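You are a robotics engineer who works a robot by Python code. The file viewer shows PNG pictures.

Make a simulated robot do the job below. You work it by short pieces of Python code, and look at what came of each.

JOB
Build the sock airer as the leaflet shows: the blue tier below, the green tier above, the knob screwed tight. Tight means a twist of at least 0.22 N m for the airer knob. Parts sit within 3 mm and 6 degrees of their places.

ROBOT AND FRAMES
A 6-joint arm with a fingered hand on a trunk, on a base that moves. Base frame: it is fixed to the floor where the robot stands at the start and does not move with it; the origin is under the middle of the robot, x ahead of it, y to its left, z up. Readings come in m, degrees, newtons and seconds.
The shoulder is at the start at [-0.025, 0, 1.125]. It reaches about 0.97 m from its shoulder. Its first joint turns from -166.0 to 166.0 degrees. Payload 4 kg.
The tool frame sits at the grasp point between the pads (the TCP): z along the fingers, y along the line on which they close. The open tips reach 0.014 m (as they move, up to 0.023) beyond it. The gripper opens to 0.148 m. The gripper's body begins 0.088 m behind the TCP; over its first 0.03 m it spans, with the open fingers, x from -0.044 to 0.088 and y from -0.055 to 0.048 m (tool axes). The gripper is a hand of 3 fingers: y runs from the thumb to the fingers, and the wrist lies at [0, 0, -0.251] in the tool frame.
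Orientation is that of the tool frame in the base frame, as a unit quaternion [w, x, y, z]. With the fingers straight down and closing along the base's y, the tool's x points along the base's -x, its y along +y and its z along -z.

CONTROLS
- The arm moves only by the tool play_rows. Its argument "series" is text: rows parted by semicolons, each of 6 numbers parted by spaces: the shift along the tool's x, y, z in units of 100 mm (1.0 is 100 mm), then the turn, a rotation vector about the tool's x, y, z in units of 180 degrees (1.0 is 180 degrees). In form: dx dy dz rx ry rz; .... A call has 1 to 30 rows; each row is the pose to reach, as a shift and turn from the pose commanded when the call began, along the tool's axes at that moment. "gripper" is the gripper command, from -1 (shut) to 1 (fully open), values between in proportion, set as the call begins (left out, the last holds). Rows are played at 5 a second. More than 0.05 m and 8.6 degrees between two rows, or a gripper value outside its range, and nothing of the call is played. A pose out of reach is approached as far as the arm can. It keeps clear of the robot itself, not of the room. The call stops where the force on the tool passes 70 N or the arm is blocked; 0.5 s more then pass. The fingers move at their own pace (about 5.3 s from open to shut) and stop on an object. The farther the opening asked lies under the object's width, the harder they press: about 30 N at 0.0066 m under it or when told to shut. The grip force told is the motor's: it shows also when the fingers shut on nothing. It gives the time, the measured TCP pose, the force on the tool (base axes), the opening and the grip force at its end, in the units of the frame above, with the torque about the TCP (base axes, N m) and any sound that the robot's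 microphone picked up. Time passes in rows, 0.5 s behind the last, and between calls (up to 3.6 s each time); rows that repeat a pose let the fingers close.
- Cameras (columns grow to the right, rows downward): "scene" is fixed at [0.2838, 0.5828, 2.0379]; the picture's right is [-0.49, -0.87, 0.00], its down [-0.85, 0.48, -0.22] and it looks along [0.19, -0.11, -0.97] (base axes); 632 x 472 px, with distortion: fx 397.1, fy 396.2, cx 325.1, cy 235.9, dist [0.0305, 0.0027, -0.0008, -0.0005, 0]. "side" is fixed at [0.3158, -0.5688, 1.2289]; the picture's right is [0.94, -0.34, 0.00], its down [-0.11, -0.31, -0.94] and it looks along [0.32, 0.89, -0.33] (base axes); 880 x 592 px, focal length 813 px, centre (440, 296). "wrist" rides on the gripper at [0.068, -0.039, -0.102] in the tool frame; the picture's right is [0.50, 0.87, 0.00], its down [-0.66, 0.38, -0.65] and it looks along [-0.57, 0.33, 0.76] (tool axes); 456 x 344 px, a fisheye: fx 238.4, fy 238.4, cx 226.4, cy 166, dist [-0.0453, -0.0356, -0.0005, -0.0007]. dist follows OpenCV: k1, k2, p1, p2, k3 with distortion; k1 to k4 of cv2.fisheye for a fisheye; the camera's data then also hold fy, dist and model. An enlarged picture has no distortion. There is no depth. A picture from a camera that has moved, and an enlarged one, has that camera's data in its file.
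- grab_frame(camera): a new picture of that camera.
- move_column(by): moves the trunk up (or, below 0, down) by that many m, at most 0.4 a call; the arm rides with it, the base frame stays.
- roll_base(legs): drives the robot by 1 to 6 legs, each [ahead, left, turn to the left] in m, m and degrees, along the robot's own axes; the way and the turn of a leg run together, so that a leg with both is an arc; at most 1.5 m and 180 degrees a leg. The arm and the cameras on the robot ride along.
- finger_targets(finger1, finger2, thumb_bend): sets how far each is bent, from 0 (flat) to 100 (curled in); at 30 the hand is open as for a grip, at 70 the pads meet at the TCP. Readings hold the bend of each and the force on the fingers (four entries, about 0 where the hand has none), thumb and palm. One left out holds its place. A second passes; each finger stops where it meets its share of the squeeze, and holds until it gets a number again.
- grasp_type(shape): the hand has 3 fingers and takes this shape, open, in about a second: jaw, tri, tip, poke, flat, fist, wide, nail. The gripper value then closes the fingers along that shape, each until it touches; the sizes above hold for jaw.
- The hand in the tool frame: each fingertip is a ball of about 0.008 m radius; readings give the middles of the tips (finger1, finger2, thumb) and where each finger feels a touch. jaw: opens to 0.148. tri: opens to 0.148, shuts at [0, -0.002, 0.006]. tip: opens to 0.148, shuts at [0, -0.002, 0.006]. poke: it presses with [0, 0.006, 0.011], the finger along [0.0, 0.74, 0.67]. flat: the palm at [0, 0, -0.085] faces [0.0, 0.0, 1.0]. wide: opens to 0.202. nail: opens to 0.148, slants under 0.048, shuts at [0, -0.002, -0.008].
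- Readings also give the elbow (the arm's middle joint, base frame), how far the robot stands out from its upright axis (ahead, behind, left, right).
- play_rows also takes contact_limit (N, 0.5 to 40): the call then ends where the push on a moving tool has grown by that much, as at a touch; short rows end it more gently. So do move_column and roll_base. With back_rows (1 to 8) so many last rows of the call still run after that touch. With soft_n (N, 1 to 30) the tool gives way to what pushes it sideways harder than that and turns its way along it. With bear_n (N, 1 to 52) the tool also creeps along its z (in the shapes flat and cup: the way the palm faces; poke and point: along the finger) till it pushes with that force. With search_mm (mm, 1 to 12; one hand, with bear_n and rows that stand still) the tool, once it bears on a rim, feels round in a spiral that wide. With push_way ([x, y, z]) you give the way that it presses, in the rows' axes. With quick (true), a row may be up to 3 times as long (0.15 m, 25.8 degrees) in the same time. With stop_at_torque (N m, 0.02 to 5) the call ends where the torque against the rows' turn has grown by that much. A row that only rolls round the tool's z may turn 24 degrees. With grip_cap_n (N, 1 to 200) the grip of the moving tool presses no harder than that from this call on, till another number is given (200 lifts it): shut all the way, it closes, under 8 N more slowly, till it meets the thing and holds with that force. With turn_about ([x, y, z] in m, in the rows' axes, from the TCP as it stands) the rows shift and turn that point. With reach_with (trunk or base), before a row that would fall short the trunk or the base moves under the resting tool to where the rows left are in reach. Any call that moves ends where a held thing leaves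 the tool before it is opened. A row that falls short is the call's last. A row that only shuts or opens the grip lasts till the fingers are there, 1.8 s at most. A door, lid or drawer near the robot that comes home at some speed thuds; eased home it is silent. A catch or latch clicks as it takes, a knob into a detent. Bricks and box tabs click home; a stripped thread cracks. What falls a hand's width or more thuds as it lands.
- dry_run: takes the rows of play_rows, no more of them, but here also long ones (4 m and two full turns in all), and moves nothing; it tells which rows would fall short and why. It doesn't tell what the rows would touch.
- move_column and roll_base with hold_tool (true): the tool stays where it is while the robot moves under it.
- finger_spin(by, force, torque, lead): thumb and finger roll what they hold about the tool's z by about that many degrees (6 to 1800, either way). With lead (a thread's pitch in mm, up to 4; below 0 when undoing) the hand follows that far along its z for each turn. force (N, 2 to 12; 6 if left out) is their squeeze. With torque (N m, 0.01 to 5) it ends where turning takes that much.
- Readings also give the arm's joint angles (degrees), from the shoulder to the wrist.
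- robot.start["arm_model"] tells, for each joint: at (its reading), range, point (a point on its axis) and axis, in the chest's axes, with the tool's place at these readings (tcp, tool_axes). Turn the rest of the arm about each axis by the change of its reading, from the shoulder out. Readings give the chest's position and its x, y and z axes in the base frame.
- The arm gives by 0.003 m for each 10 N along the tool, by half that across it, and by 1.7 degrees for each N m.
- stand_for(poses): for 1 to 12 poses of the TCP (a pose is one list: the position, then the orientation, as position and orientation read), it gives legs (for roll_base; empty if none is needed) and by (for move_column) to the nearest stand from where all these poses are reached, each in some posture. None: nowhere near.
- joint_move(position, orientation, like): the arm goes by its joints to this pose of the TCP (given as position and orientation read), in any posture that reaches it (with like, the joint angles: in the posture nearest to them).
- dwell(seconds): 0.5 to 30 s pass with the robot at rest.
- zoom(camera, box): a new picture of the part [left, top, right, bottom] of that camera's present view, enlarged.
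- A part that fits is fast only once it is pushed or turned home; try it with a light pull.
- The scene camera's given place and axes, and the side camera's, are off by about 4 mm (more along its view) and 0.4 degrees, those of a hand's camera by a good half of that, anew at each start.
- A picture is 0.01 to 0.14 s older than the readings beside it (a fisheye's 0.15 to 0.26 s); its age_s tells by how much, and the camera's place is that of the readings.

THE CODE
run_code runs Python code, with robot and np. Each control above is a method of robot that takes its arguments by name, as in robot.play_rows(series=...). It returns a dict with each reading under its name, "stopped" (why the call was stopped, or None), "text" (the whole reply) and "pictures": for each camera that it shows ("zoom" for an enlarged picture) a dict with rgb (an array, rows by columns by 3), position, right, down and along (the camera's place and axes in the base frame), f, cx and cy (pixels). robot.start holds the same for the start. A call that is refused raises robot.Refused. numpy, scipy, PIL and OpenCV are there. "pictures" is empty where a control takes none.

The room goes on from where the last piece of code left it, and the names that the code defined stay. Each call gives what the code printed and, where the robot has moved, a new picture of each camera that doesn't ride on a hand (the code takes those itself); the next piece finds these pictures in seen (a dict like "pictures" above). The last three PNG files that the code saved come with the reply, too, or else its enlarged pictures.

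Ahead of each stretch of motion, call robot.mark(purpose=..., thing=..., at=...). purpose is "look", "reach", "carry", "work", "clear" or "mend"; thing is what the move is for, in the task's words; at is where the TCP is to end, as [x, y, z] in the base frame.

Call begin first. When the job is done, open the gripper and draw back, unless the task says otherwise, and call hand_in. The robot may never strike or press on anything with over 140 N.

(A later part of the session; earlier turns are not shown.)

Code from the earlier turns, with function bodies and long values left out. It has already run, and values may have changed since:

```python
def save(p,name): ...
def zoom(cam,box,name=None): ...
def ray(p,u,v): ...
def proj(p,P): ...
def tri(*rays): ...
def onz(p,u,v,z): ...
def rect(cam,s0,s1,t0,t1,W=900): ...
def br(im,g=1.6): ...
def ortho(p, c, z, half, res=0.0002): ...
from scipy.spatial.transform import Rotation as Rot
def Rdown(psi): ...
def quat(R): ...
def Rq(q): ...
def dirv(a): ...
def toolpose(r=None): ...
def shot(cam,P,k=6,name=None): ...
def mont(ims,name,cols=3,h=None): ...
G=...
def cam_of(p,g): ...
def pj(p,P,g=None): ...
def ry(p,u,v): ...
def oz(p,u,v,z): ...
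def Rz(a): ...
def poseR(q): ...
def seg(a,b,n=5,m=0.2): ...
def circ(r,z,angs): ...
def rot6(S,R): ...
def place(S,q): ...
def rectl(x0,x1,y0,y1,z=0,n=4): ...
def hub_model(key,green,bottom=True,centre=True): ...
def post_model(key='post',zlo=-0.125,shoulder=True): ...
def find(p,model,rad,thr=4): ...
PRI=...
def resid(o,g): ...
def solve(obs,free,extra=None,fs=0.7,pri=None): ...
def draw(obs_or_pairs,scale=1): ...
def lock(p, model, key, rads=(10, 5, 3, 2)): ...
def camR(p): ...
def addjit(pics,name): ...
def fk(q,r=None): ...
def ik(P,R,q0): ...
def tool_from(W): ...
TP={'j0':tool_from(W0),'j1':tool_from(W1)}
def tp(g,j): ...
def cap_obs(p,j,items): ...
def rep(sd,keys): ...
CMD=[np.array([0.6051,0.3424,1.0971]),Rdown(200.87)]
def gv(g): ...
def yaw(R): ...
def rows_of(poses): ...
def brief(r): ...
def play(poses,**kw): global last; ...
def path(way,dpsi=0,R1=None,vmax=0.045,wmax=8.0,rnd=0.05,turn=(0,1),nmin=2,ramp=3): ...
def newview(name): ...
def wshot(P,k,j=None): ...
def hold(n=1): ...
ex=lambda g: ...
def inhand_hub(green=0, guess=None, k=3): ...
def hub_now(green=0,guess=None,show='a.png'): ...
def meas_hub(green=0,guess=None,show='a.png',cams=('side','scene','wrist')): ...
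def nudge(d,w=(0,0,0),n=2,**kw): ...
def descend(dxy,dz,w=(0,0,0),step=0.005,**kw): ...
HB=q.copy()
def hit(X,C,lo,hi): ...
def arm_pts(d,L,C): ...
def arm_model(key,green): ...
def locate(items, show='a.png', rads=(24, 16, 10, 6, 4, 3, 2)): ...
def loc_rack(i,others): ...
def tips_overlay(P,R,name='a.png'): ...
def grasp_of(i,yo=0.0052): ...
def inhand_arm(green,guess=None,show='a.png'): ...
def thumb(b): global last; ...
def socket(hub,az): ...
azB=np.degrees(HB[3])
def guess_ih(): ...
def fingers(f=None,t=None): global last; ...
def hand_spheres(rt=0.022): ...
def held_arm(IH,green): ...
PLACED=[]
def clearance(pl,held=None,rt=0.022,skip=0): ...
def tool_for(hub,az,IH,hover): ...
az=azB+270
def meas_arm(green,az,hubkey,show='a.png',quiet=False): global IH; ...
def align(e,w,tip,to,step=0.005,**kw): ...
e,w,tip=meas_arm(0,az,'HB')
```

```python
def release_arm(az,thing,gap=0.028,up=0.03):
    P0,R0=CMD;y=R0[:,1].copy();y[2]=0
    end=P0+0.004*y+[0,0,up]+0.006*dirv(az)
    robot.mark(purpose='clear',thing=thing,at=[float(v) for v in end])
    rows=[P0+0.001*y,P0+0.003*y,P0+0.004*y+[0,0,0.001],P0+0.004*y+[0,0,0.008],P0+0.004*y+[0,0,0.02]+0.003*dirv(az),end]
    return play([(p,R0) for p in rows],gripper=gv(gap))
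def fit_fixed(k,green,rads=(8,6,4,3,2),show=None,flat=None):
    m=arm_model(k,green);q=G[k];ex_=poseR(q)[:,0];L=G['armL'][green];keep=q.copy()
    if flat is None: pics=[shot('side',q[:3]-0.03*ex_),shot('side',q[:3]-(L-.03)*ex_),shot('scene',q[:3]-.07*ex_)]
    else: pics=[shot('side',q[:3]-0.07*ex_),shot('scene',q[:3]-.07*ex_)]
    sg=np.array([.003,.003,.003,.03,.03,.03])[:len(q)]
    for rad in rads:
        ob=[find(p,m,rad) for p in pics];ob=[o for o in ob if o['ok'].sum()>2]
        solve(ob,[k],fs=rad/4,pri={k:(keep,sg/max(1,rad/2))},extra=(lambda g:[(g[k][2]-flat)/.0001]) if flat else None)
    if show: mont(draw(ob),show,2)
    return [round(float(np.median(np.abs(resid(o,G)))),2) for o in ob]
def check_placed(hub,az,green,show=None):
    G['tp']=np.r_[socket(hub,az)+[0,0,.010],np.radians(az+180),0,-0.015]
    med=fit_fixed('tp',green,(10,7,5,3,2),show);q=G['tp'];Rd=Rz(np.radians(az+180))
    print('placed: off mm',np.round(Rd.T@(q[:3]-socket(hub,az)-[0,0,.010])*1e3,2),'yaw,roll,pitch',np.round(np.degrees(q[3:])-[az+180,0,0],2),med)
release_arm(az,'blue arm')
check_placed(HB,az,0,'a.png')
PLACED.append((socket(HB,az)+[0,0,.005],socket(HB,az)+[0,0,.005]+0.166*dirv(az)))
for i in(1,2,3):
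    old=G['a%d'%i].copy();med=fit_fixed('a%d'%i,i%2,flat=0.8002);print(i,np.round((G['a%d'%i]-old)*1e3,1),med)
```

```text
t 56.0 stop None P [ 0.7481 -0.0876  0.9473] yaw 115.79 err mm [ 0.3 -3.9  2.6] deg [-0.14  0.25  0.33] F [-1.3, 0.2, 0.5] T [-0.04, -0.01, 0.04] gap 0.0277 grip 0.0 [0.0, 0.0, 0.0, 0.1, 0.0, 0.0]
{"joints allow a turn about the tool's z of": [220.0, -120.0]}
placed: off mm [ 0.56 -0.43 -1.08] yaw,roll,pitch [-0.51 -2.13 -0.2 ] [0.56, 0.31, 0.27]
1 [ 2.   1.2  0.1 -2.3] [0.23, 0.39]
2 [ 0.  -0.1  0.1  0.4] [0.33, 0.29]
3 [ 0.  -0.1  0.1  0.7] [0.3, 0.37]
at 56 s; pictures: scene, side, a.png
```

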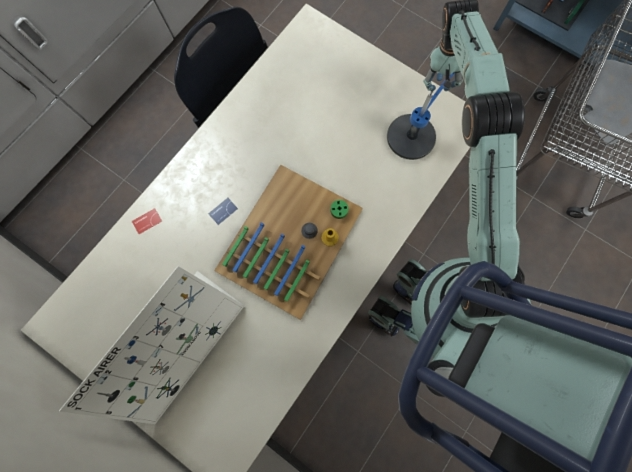

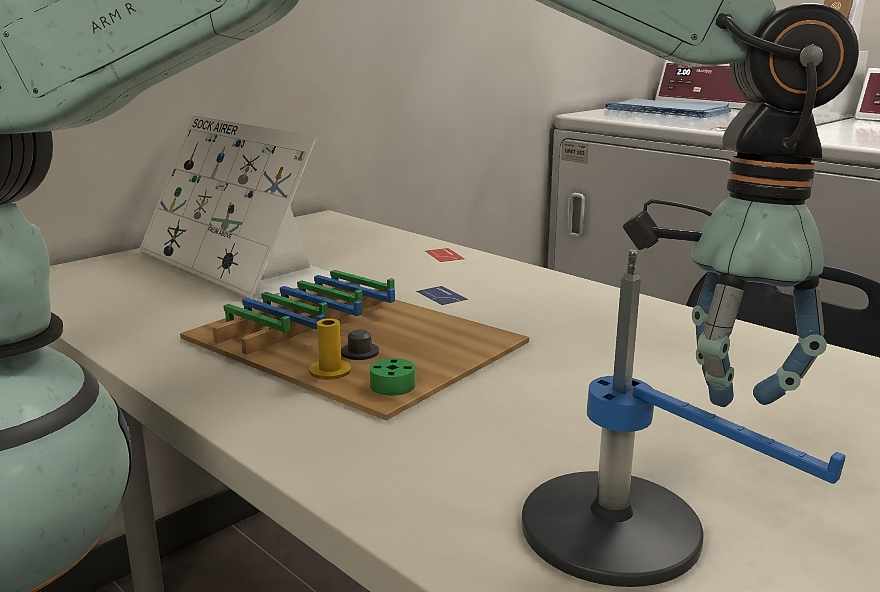

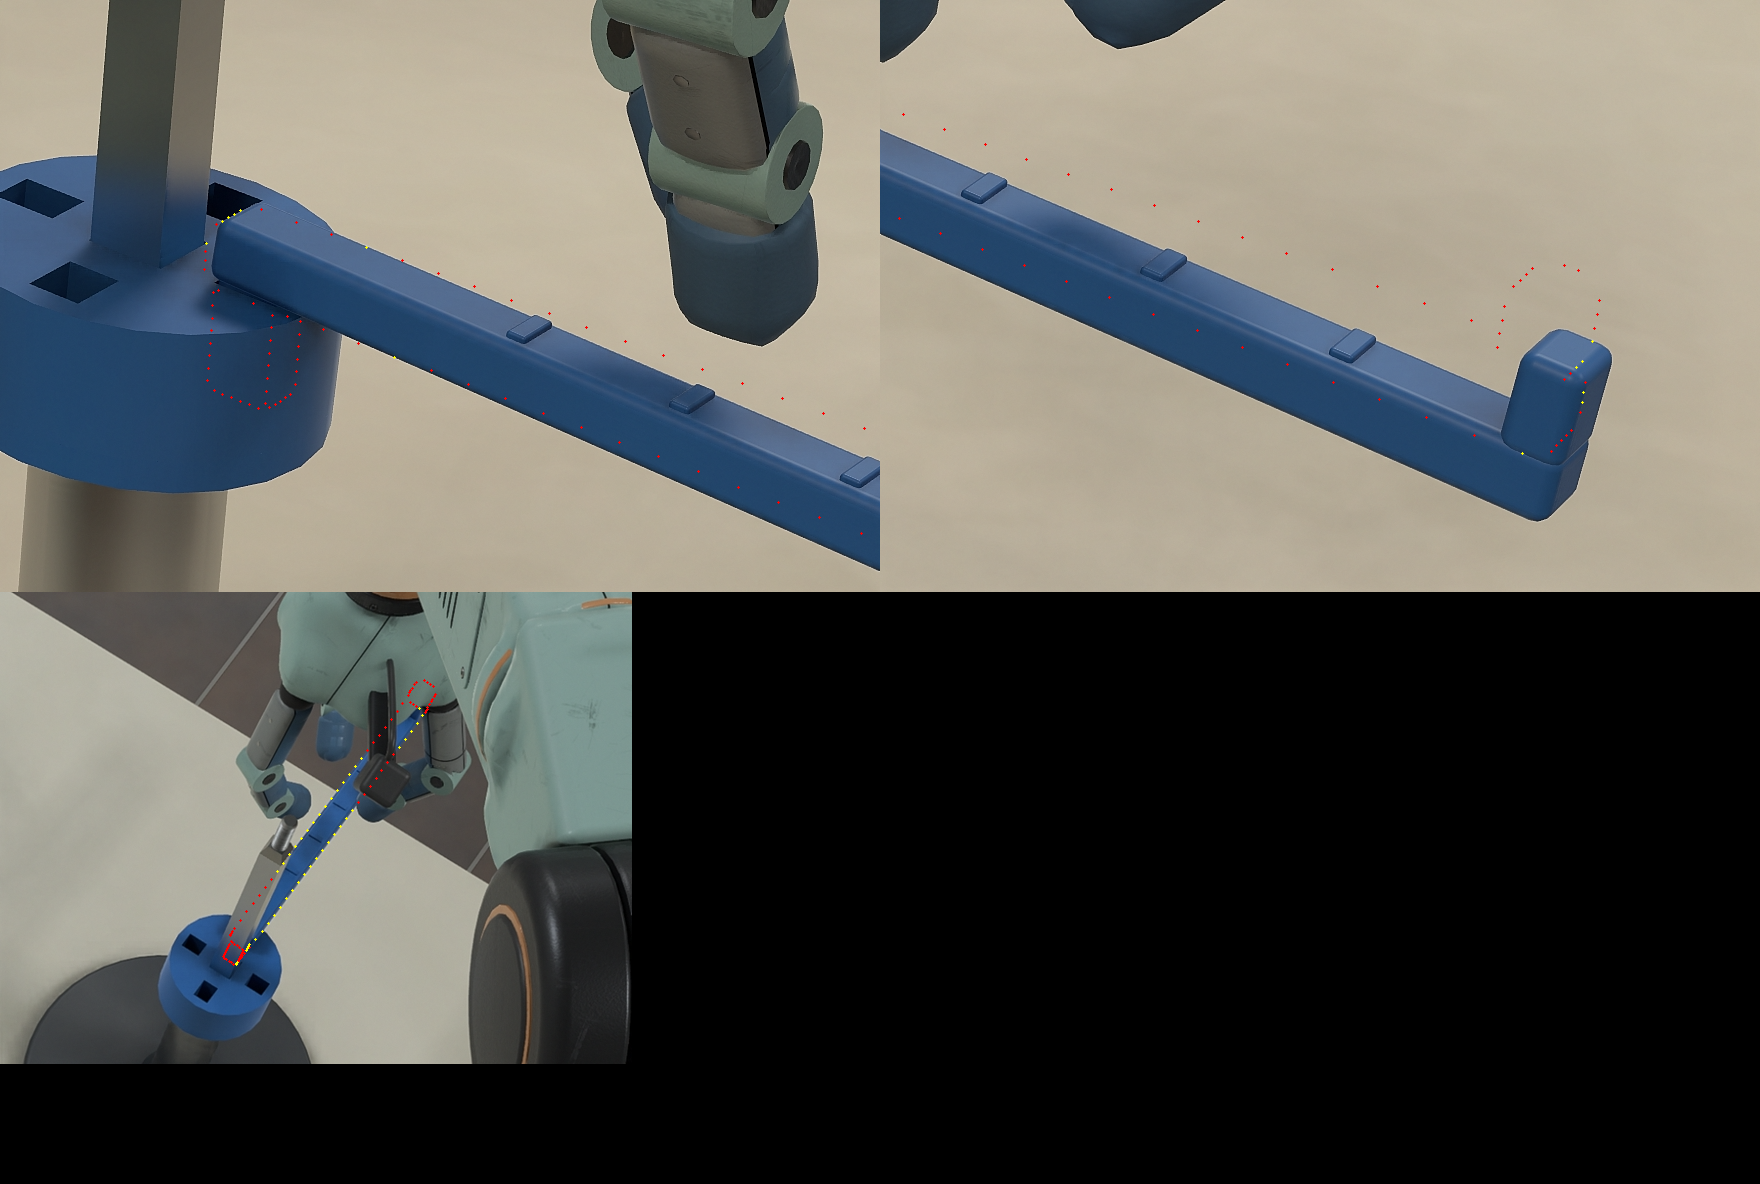

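```python
def check_placed(hub,az,green,show=None):
    G['tp']=np.r_[socket(hub,az)+[0,0,.010],np.radians(az+180),0,0];m=arm_model('tp',green)
    q0=G['tp'].copy();ex_=poseR(q0)[:,0];L=G['armL'][green]
    pics=[shot('side',q0[:3]-0.03*ex_),shot('side',q0[:3]-(L-.03)*ex_),shot('scene',q0[:3]-.07*ex_)]
    best=None
    for pit in np.arange(0.01,-0.11,-0.012):
        G['tp']=q0+[0,0,-pit*0.012,0,0,pit];keep=G['tp'].copy()
        for rad in(12,7,4,2):
            ob=[find(p,m,rad) for p in pics];ob=[o for o in ob if o['ok'].sum()>2]
            solve(ob,['tp'],fs=rad/4,pri={'tp':(keep,np.array([.002]*3+[.03]*3)/max(1,rad/2))})
        sc_=sum((np.abs(resid(o,G))<1).sum() for o in ob)
        if best is None or sc_>best[0]: best=(sc_,G['tp'].copy(),ob)
    G['tp']=q=best[1];Rd=Rz(np.radians(az+180))
    if show: mont(draw(best[2]),show,2)
    print('placed az %.0f: off mm'%az,np.round(Rd.T@(q[:3]-q0[:3])*1e3,2),'yaw,roll,pitch',np.round(np.degrees(q[3:]-q0[3:]),2),best[0])
check_placed(HB,az,0,'a.png')
q=meas_hub(0,HB,show='b.png',cams=('side','scene'))
```

```text
placed az 295: off mm [-1.25 -0.56  0.2 ] yaw,roll,pitch [ 0.14  2.76 -3.86] 133
hub [0.7002 0.0028 0.9038] off mm [-0.08 -0.31] sd [0.05 0.06 0.04] yaw 0.02 up [ 0.0087 -0.0266]
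at 56 s; pictures: a.png, b.png
```

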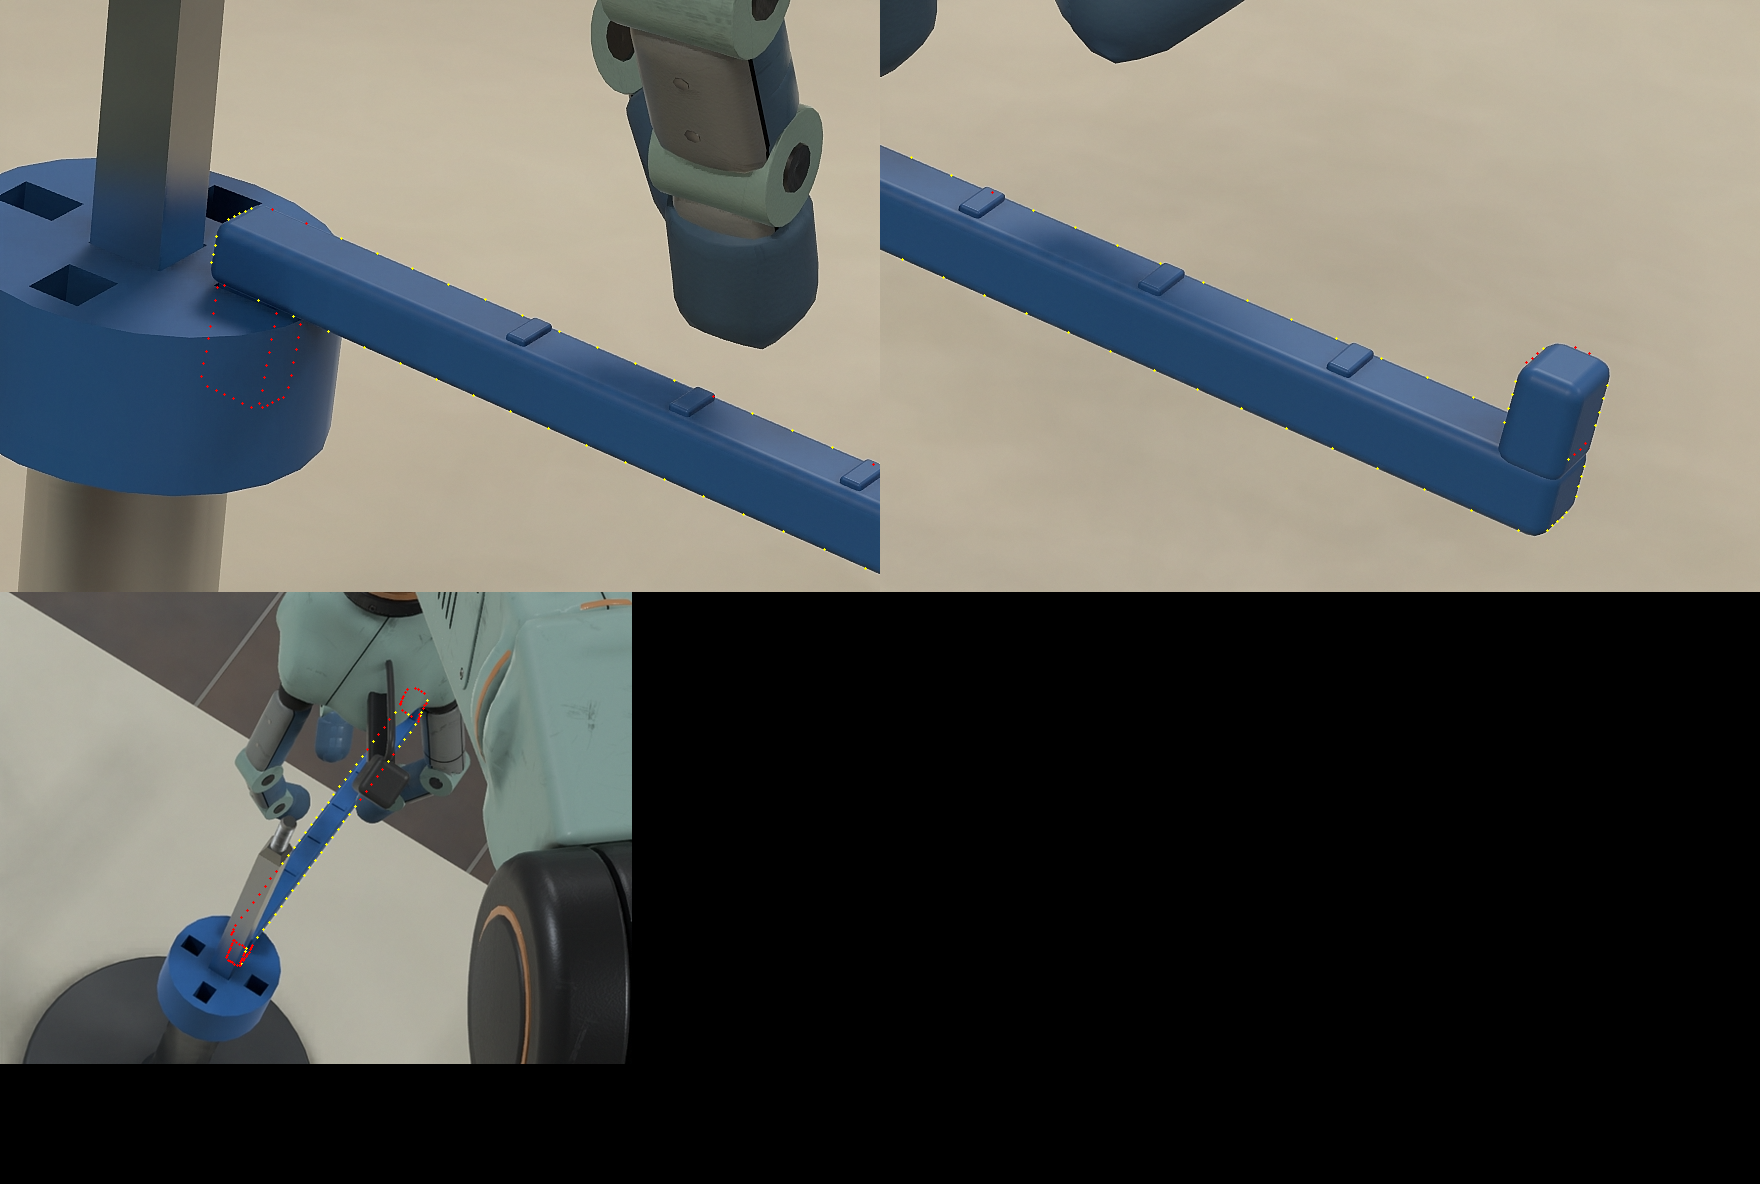

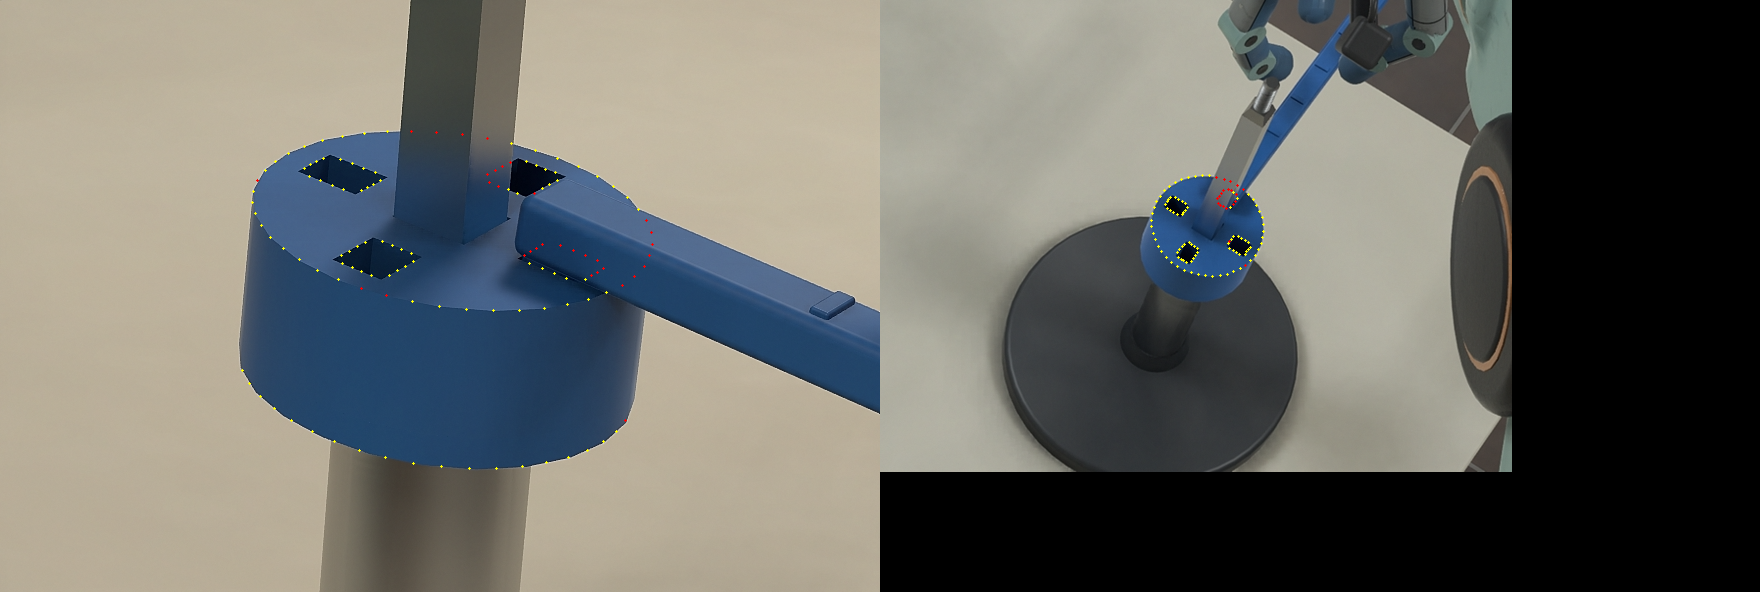

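```python
G['HB']=q.copy()
def sockR(hub,az):
    k=np.round((az-np.degrees(hub[3]))/90);return poseR(hub)@Rz(k*np.pi/2+np.pi)
def socket(hub,az): return hub[:3]-G['hubd'][4]*sockR(hub,az)[:,0]
def tool_for(hub,az,IH,hover):
    Rd=sockR(hub,az);R=Rd@IH[1].T;return socket(hub,az)+Rd@[0,0,0.030]+[0,0,hover-0.020]-R@IH[0],R
def path(way,dpsi=0,R1=None,vmax=0.046,wmax=8.0,rnd=0.06,turn=(0,1),lean=(0,1),nmin=2,ramp=3):
    pts=[CMD[0]]+[np.array(w,float) for w in way];C=[pts[0]]
    for a,b,c in zip(pts,pts[1:],pts[2:]):
        la,lc=np.linalg.norm(b-a),np.linalg.norm(c-b)
        p=b+(a-b)/la*min(rnd,la*.5);q=b+(c-b)/lc*min(rnd,lc*.5)
        C+=[(1-t)**2*p+2*t*(1-t)*b+t*t*q for t in np.linspace(0,1,15)]
    C=np.array(C+[pts[-1]]);s=np.r_[0,np.cumsum(np.linalg.norm(np.diff(C,axis=0),axis=1)+1e-9)];L=s[-1]
    Rend=Rz(np.radians(dpsi))@CMD[1]
    rest=Rot.from_matrix(R1@Rend.T).as_rotvec() if R1 is not None else np.zeros(3)
    for n in range(nmin,200):
        k=np.arange(n)+.5;v=np.minimum(1,np.minimum(k,n-k)/ramp);u=np.cumsum(v)/v.sum()
        if (v/v.sum()).max()*L>vmax: continue
        f=np.clip((u-turn[0])/(turn[1]-turn[0]),0,1);g=np.clip((u-lean[0])/(lean[1]-lean[0]),0,1)
        Rs=[Rot.from_rotvec(rest*b).as_matrix()@Rz(np.radians(dpsi*a))@CMD[1] for a,b in zip(f,g)]
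        if max(np.degrees(Rot.from_matrix(A.T@B).magnitude()) for A,B in zip([CMD[1]]+Rs,Rs))<=wmax: break
    return [(np.array([np.interp(x*L,s,C[:,i]) for i in range(3)]),R) for x,R in zip(u,Rs)]
Pg,a=grasp_of(2)
pl=path([CMD[0]+[0.0,-0.005,0.15],(0.65,0.15,1.07),Pg+[0,0,0.09],Pg+[0,0,0.019]],dpsi=a-yaw(CMD[1]),R1=Rdown(a),lean=(0.1,0.6))
cl=clearance(pl);print(len(pl),cl)
assert min(v[0] for v in cl.values())>-0.012 and cl['post'][0]>0.008
robot.mark(purpose='reach',thing='blue arm',at=[float(v) for v in Pg])
r=play(pl);print(r['fingertips'])
P,R=loc_rack(2,[1,3,4]);print('bar in tool',R.T@(G['a2'][:3]-P))
```

```text
24 {'post': (0.022, 0), 'rack': (-0.011, 23), 'arm0': (0.014, 0)}
t 61.1 stop None P [0.4924 0.6026 0.8222] yaw 121.08 err mm [ 0.8 -4.9 -0.4] deg [-0.26  0.01 -0.08] F [0.4, -0.6, 0.4] T [-0.01, 0.01, 0.01] gap 0.0276 grip 0.0 [0.1, 0.1, 0.0, 0.0, 0.0, 0.0]
{"joints allow a turn about the tool's z of": [140.0, -190.0]}
[[0.0193, 0.0108, 0.0051], [-0.0191, 0.0111, 0.006], [0.0003, -0.0221, 0.0054]]
tool [0.4926 0.6056 0.8225] yaw 121.18 z [-0.0027 -0.0056] jt [-0.0005  0.0017  0.0007 -0.0013  0.0004  0.0022] med [np.float64(0.23), np.float64(0.19), np.float64(0.19), np.float64(0.55), np.float64(0.29)] vs CMD [ 1.  -1.9 -0.1]
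bar in tool [ 0.0747 -0.0049  0.0219]
at 61 s; pictures: scene, side, a.png
```

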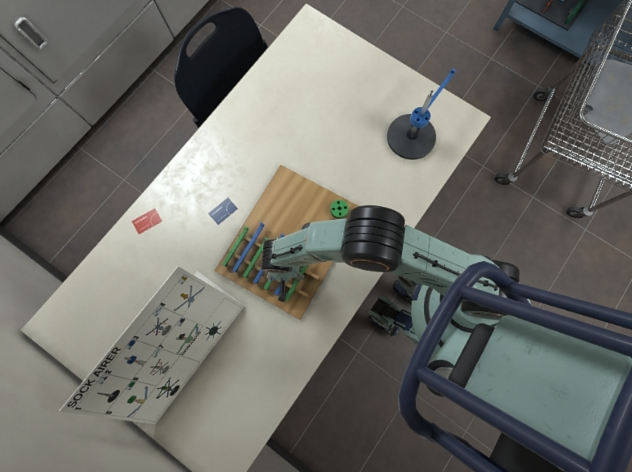

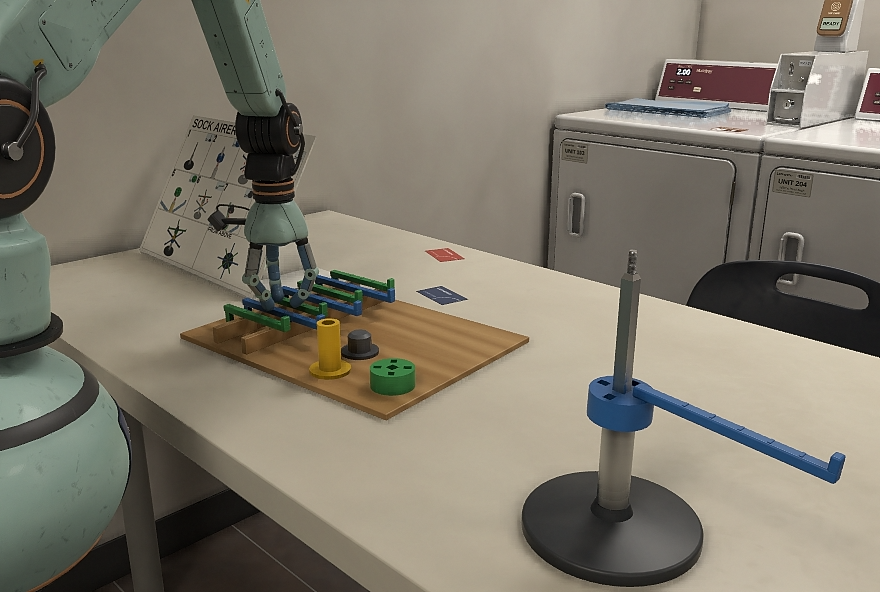

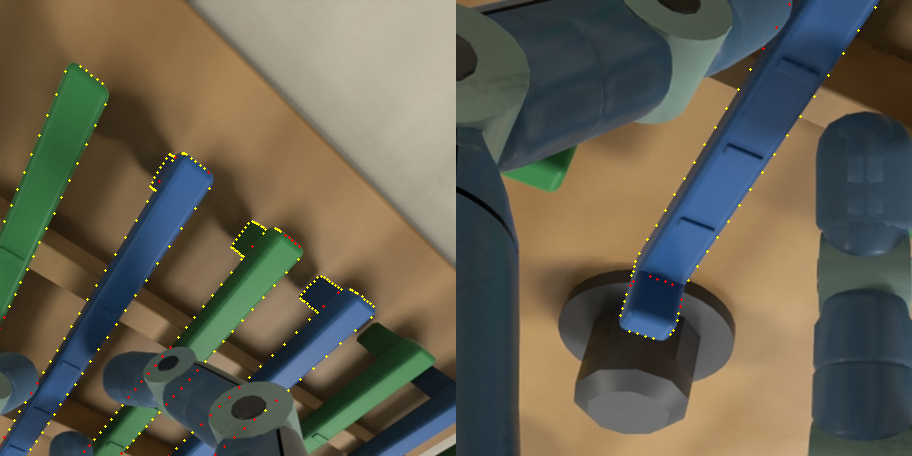

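```python
Pg,a=grasp_of(2,0.0062);d=Pg-P+[0,0,0.0004];print(d)
r=descend(d[:2],d[2],step=0.005,contact_limit=5)
P,R=loc_rack(2,[3,4]);print('bar in tool',R.T@(G['a2'][:3]-P))
if r['stopped'] is None and abs(P[2]-Pg[2])<0.0016:
    fingers(65,70)
    IH=inhand_arm(0,guess_ih())
shot('side',Pg,8,'b.png')
```

```text
[-0.0001  0.0024 -0.0185]
t 62.4 stop None P [0.4903 0.6058 0.8018] yaw 121.08 err mm [-1.2 -4.2 -2.4] deg [-0.26  0.01 -0.08] F [0.7, -0.8, 0.6] T [-0.02, -0.03, 0.02] gap 0.0276 grip 0.1 [0.5, 0.0, 0.1, 0.1, 0.1, 0.1]
{'touch': [[0.026, 0.0106, 0.0099], None, None], "joints allow a turn about the tool's z of": [140.0, -200.0]}
tool [0.4907 0.6084 0.8043] yaw 121.26 z [-0.0017 -0.0025] jt [-0.0001  0.0019  0.0019  0.001   0.0009  0.0043] med [np.float64(0.18), np.float64(0.3), np.float64(0.7), np.float64(0.35)] vs CMD [-0.8 -1.6  0.1]
bar in tool [ 0.0713 -0.0047  0.0039]
t 63.6 stop None P [0.4911 0.6061 0.8035] yaw 121.08 err mm [-0.4 -3.9 -0.7] deg [-0.26  0.01 -0.08] F [-0.8, -0.1, 2.0] T [0.01, 0.03, 0.01] gap 0.0129 grip 6.3 [2.9, 3.1, 0.0, 0.1, 6.6, 0.1]
{'mean force': [0.09, -0.24, 0.99], 'touch': [[0.0148, 0.003, 0.0067], [-0.0146, 0.0033, 0.0066], [-0.0002, -0.0089, 0.0086]]}
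[[0.0156, 0.01, 0.0062], [-0.0152, 0.0092, 0.0076], [-0.0004, -0.0137, 0.0088]] [64.0, 64.0, 70.0]
arm in tool [ 0.0714 -0.0032  0.0033] rot deg [-0.99  0.04 -0.09] sd [0.2 0.2 0.6 1.4 4.8 3.7] med [0.25, 0.33, 0.3]
at 64 s; pictures: scene, side, a.png, b.png
```

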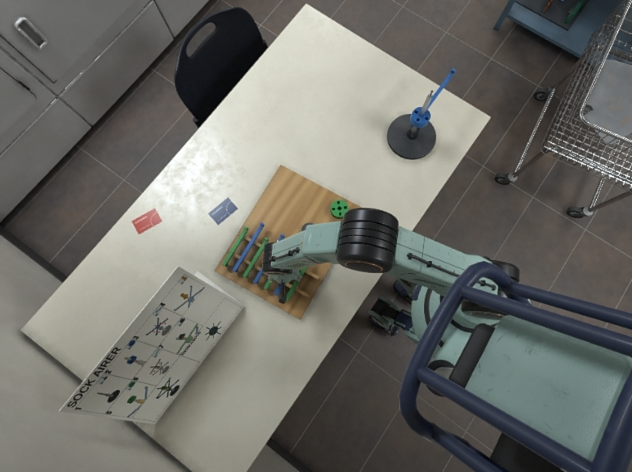

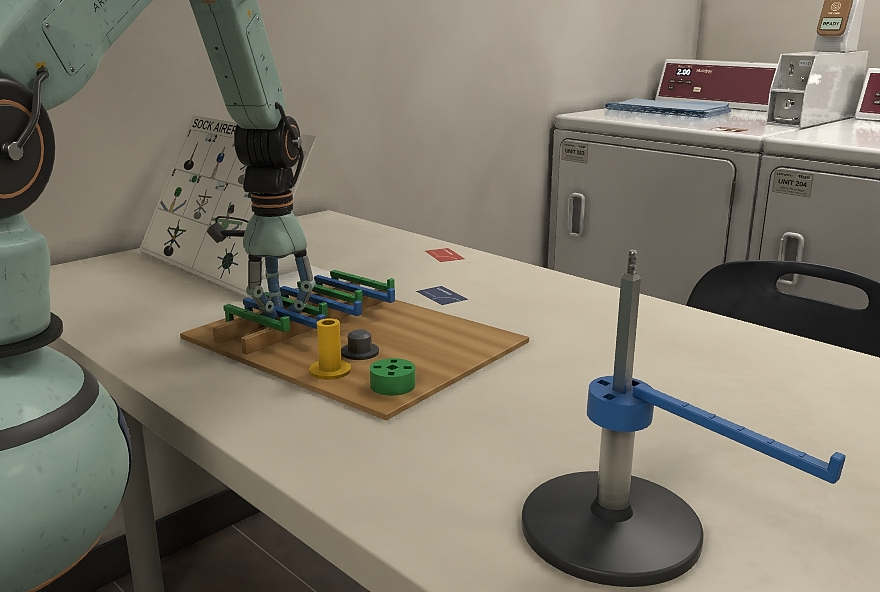

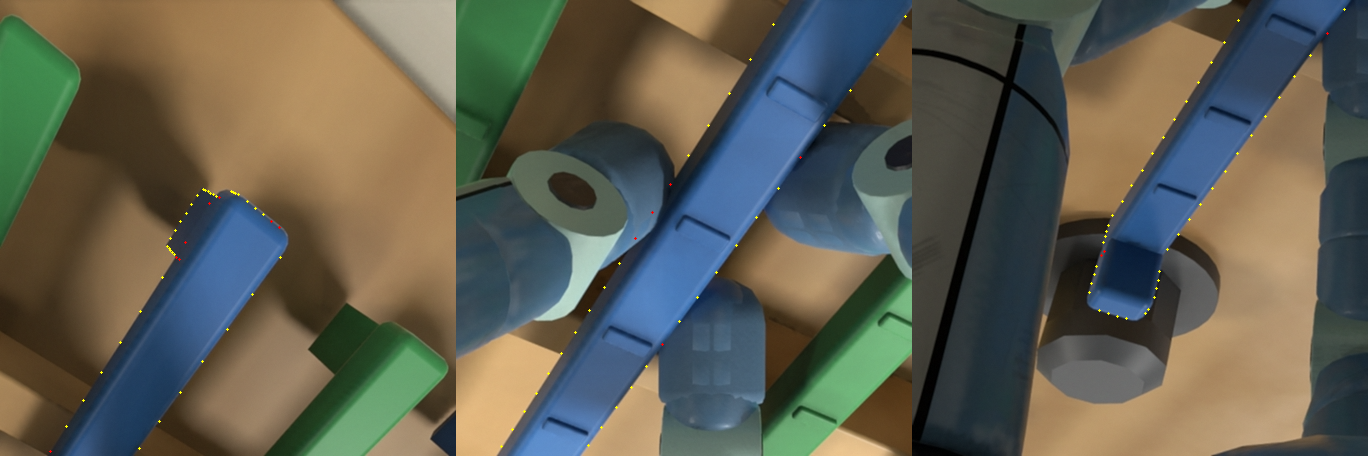

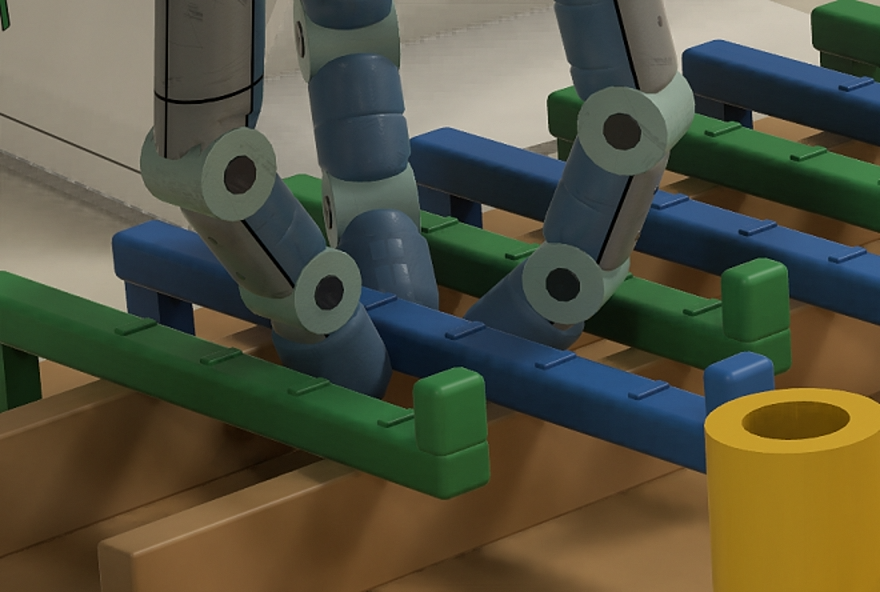

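```python
def meas_arm(green,az,hubkey,show='a.png'):
    global IH
    IH=inhand_arm(green,IH,show=None)
    W=robot.grab_frame(camera='wrist')['pictures']['wrist'];TP['jt']=tool_from(W)
    mh=hub_model(hubkey,green,centre=False);m=arm_model('ta',green)
    hp=[shot('side',G[hubkey][:3]),shot('scene',G[hubkey][:3])];keep=G[hubkey].copy()
    for rad in(6,4,2):
        ob=[find(p,mh,rad if p['cam']=='side' else min(rad,3)) for p in hp];ob=[o for o in ob if o['ok'].sum()>2]
        solve(ob,[hubkey],fs=rad/4,pri={hubkey:(keep,np.array([.0002]*3+[.005]*3))})
    hub=G[hubkey]
    G['jt']=np.zeros(6);PRI['jt']=(np.array([.0005,.0012,0,.001,0,.002]),np.array([.002]*3+[.003]*3))
    ph=wshot(hub[:3]+0.008*dirv(az),3.6,'jt');G['jt']=PRI['jt'][0].copy()
    for rad in(20,14,10,6,4,3,2):
        oh=find(ph,mh,rad);solve([oh],['jt'],fs=rad/4,pri={'jt':(PRI['jt'][0],PRI['jt'][1]/max(1,rad/3))})
    P,R=tp(G,'jt');Ra=R@IH[1];a=np.radians(yaw(Ra));rv=Rot.from_matrix(Rz(-a)@Ra).as_rotvec();G['ta']=np.r_[P+R@IH[0],a,rv[:2]]
    q=G['ta'].copy();L=G['armL'][green];ex_=Ra[:,0];Rd=sockR(hub,az)
    e0=Rd.T@(q[:3]+Ra@[0,0,-0.030]-socket(hub,az))
    wp=[ph,wshot(q[:3]-0.07*ex_,4,'jt'),wshot(q[:3]-(L-.027)*ex_,4.5,'jt')]
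    fp=[shot('side',q[:3]-0.02*ex_-[0,0,.02]),shot('side',q[:3]-(L-.03)*ex_),shot('scene',q[:3]-.07*ex_)]
    for rad in(8,5,3,2):
        ob=[find(ph,mh,2)]+[find(p,m,min(rad,3)) for p in wp]+[find(p,m,rad if p['cam']=='side' else min(rad,3)) for p in fp];ob=[o for o in ob if o['ok'].sum()>2]
        sd=solve(ob,['ta','jt'],fs=max(.6,rad/4))
    q=G['ta'].copy();Ra=poseR(q);tip=q[:3]+Ra@[0,0,-0.030]
    el=Rd.T@(tip-socket(hub,az));e=Rz(np.radians(az+180))@el;w=Rot.from_matrix(Rd@Ra.T).as_rotvec()
    print('peg tip - socket (in, side, up) mm',np.round(el*1e3,2),'wrist only',np.round(e0*1e3,1),'rot err deg',np.round(-np.degrees(Rd.T@w),2),'med',[round(float(np.median(np.abs(resid(o,G)))),2) for o in ob],'hub',np.round(hub[:3],4),np.round(np.degrees(hub[3:]),1))
    if show:
        ims=draw(ob);mont([ims[3],ims[0],ims[4],ims[-1]],show,2)
    return e,w,tip
def predicted(IH,roll=-5.0):
    D=np.diag([1,-1,-1.]);rv=Rot.from_matrix(D@IH[1]).as_rotvec();rv[0]=np.radians(roll)
    return IH[0]+[0,-0.0005,0.0004],D@Rot.from_rotvec(rv).as_matrix()
az=azB+90;IH=predicted(IH)
Pt,Rt=tool_for(G['HB'],az,IH,0.028);out=dirv(az)
way=[CMD[0]+[0,0,0.12],Pt+0.10*out+[0,0,0.04],Pt+0.015*out+[0,0,0.02],Pt+0.001*out]
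dps=az-180-yaw(CMD[1]);print(dps)
pl=path(way,dpsi=dps,R1=Rt,turn=(0.11,0.93),wmax=8.5,ramp=2.5)
cl=clearance(pl,held_arm(IH,0),skip=4);print(len(pl),cl)
print(ik(*pl[-1],[40,30,0,90,0,50,130]))
```

```text
-186.6382691805482
30 {'post': (0.006, 29), 'rack': (0.029, 4), 'arm0': (0.027, 29)}
(array([ 39.5389,  25.9057,   0.    , 105.1178,  14.5267,  41.2348, 126.2063]), np.float64(5.567629665481739e-08))
at 64 s; pictures: none, as the robot has not moved
```

```python
robot.mark(purpose='carry',thing='blue arm',at=[float(v) for v in Pt-[0,0,0.028]])
r=play(pl)
if r['stopped'] is None: e,w,tip=meas_arm(0,az,'HB')
```

```text
t 69.9 stop None P [0.6589 0.0809 0.9489] yaw -65.10 err mm [ 0.4 -2.8  1.2] deg [-0.33  0.2   0.18] F [0.4, 0.0, -0.1] T [0.01, -0.04, 0.01] gap 0.0127 grip 10.4 [5.5, 5.0, 0.0, 0.0, 10.3, 0.1]
{'touch': [[0.0146, 0.0054, 0.0062], [-0.0155, 0.0056, 0.007], [0.0001, -0.0069, 0.0067]], "joints allow a turn about the tool's z of": [40.0, -300.0]}
arm in tool [ 0.0714 -0.0007  0.0022] rot deg [ 3.54 -0.44  0.38] sd [0.1 0.1 0.6 1.4 6.9 3.6] med [0.26, 0.42, 0.22]
peg tip - socket (in, side, up) mm [-0.71  1.35 11.44] wrist only [-1.3  0.6 11.8] rot err deg [ 8.53 -0.85  0.7 ] med [0.71, 0.31, 0.58, 0.49, 0.37, 0.56, 0.36] hub [0.7002 0.0028 0.9038] [24.6  1.6 -0.2]
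at 70 s; pictures: scene, side, a.png
```

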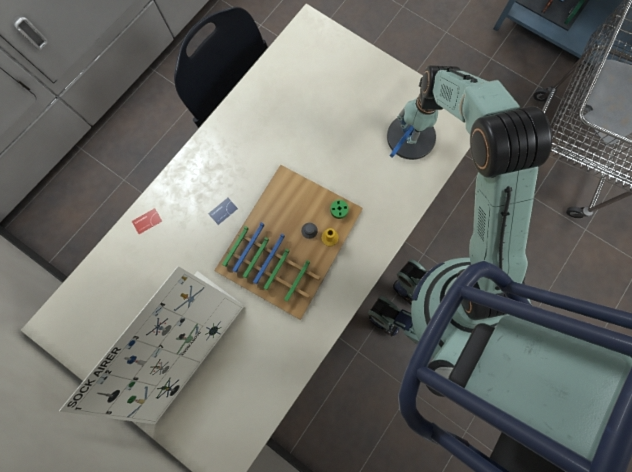

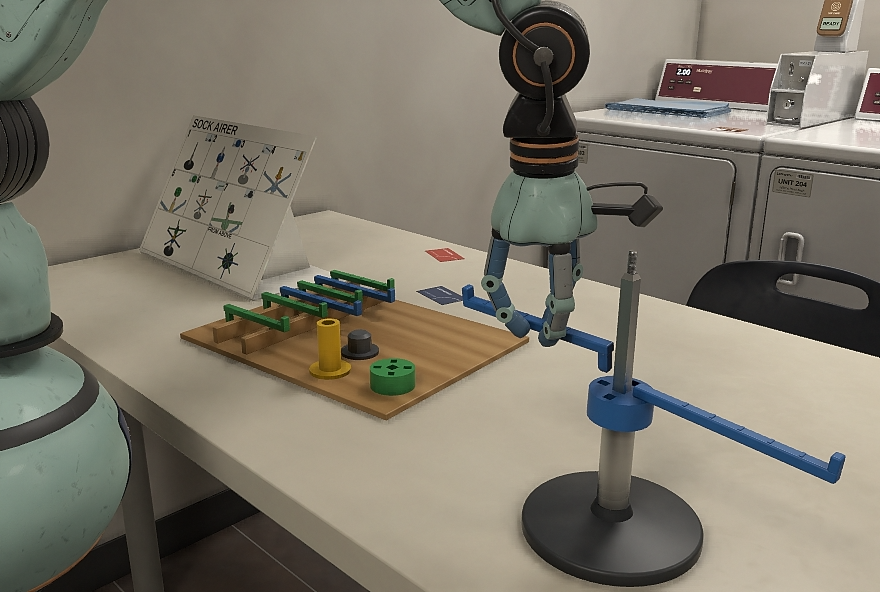

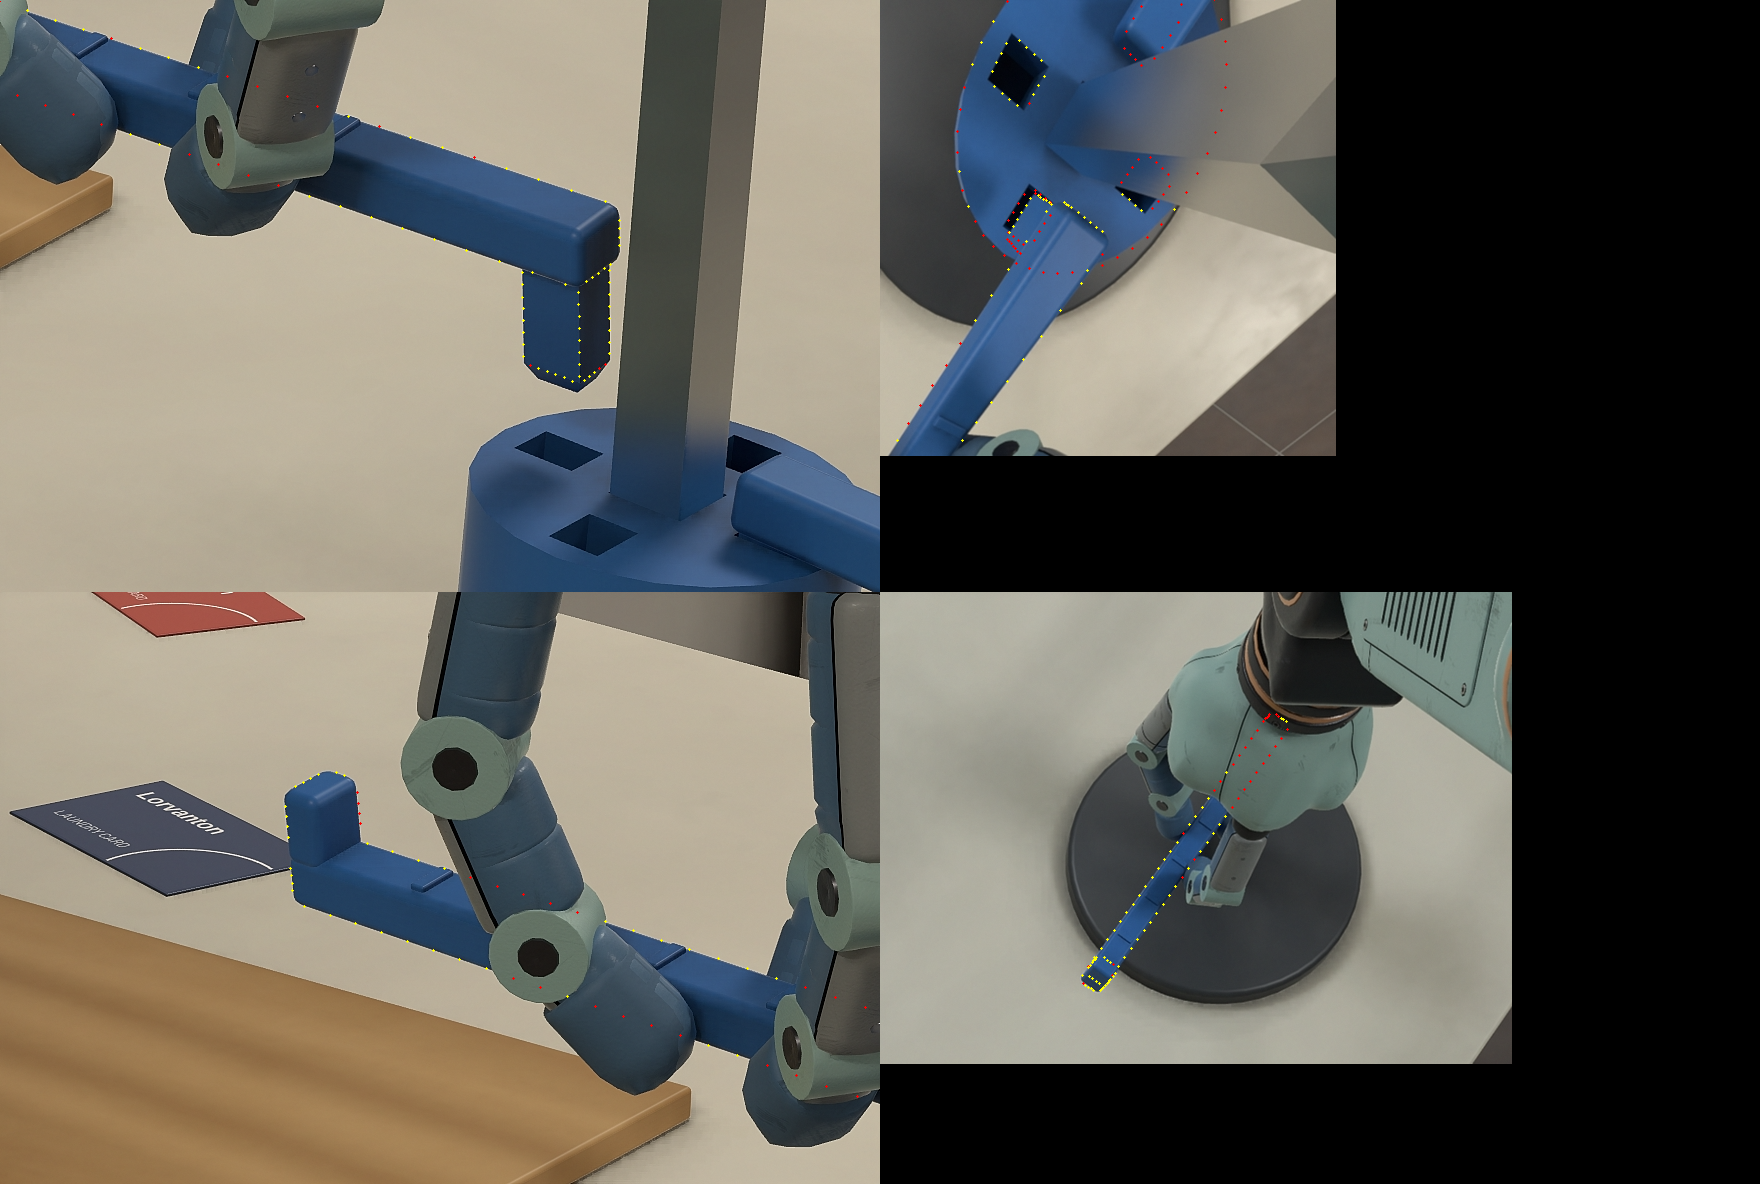

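```python
def align(e,w,tip,to,step=0.005,**kw):
    P0,R0=CMD;Pt=tp(G,'jt')[0];dz=to-e[2];ang=np.degrees(np.linalg.norm(w))
    n=max(1,int(np.ceil(abs(dz)/step)),int(np.ceil(ang/2.5)));rows=[]
    for f in np.linspace(1/n,1,n):
        dR=Rot.from_rotvec(w*(f if ang>1.5 else 1)).as_matrix()
        rows.append((P0+(dR@(Pt-tip)+tip-Pt)-np.r_[e[:2],0]+[0,0,dz*f],dR@R0))
    return play(rows,**kw)
r=align(e,w,tip,0.003,contact_limit=4)
e,w,tip=meas_arm(0,az,'HB')
```

```text
t 71.1 stop None P [0.6639 0.0802 0.9412] yaw -65.89 err mm [ 1.1 -4.1  0.4] deg [-0.07  0.01  0.13] F [0.0, 0.1, 0.5] T [0.01, 0.04, 0.01] gap 0.0127 grip 10.1 [5.5, 5.1, 0.1, 0.0, 10.5, 0.1]
{'touch': [[0.0149, 0.0047, 0.005], [-0.0147, 0.0063, 0.0067], [-0.0003, -0.007, 0.0067]], "joints allow a turn about the tool's z of": [30.0, -310.0]}
arm in tool [ 0.0714 -0.0005  0.0027] rot deg [ 3.74 -0.24  0.29] sd [0.2 0.1 0.5 1.7 6.9 3.6] med [0.29, 0.36, 0.23]
peg tip - socket (in, side, up) mm [-0.18 -0.66  3.15] wrist only [-0.5 -0.9  2.5] rot err deg [-0.67 -0.17 -0.08] med [0.55, 0.42, 0.41, 0.38, 0.4, 0.29, 0.55] hub [0.7002 0.0028 0.9038] [24.6  1.6 -0.2]
at 71 s; pictures: scene, side, a.png
```

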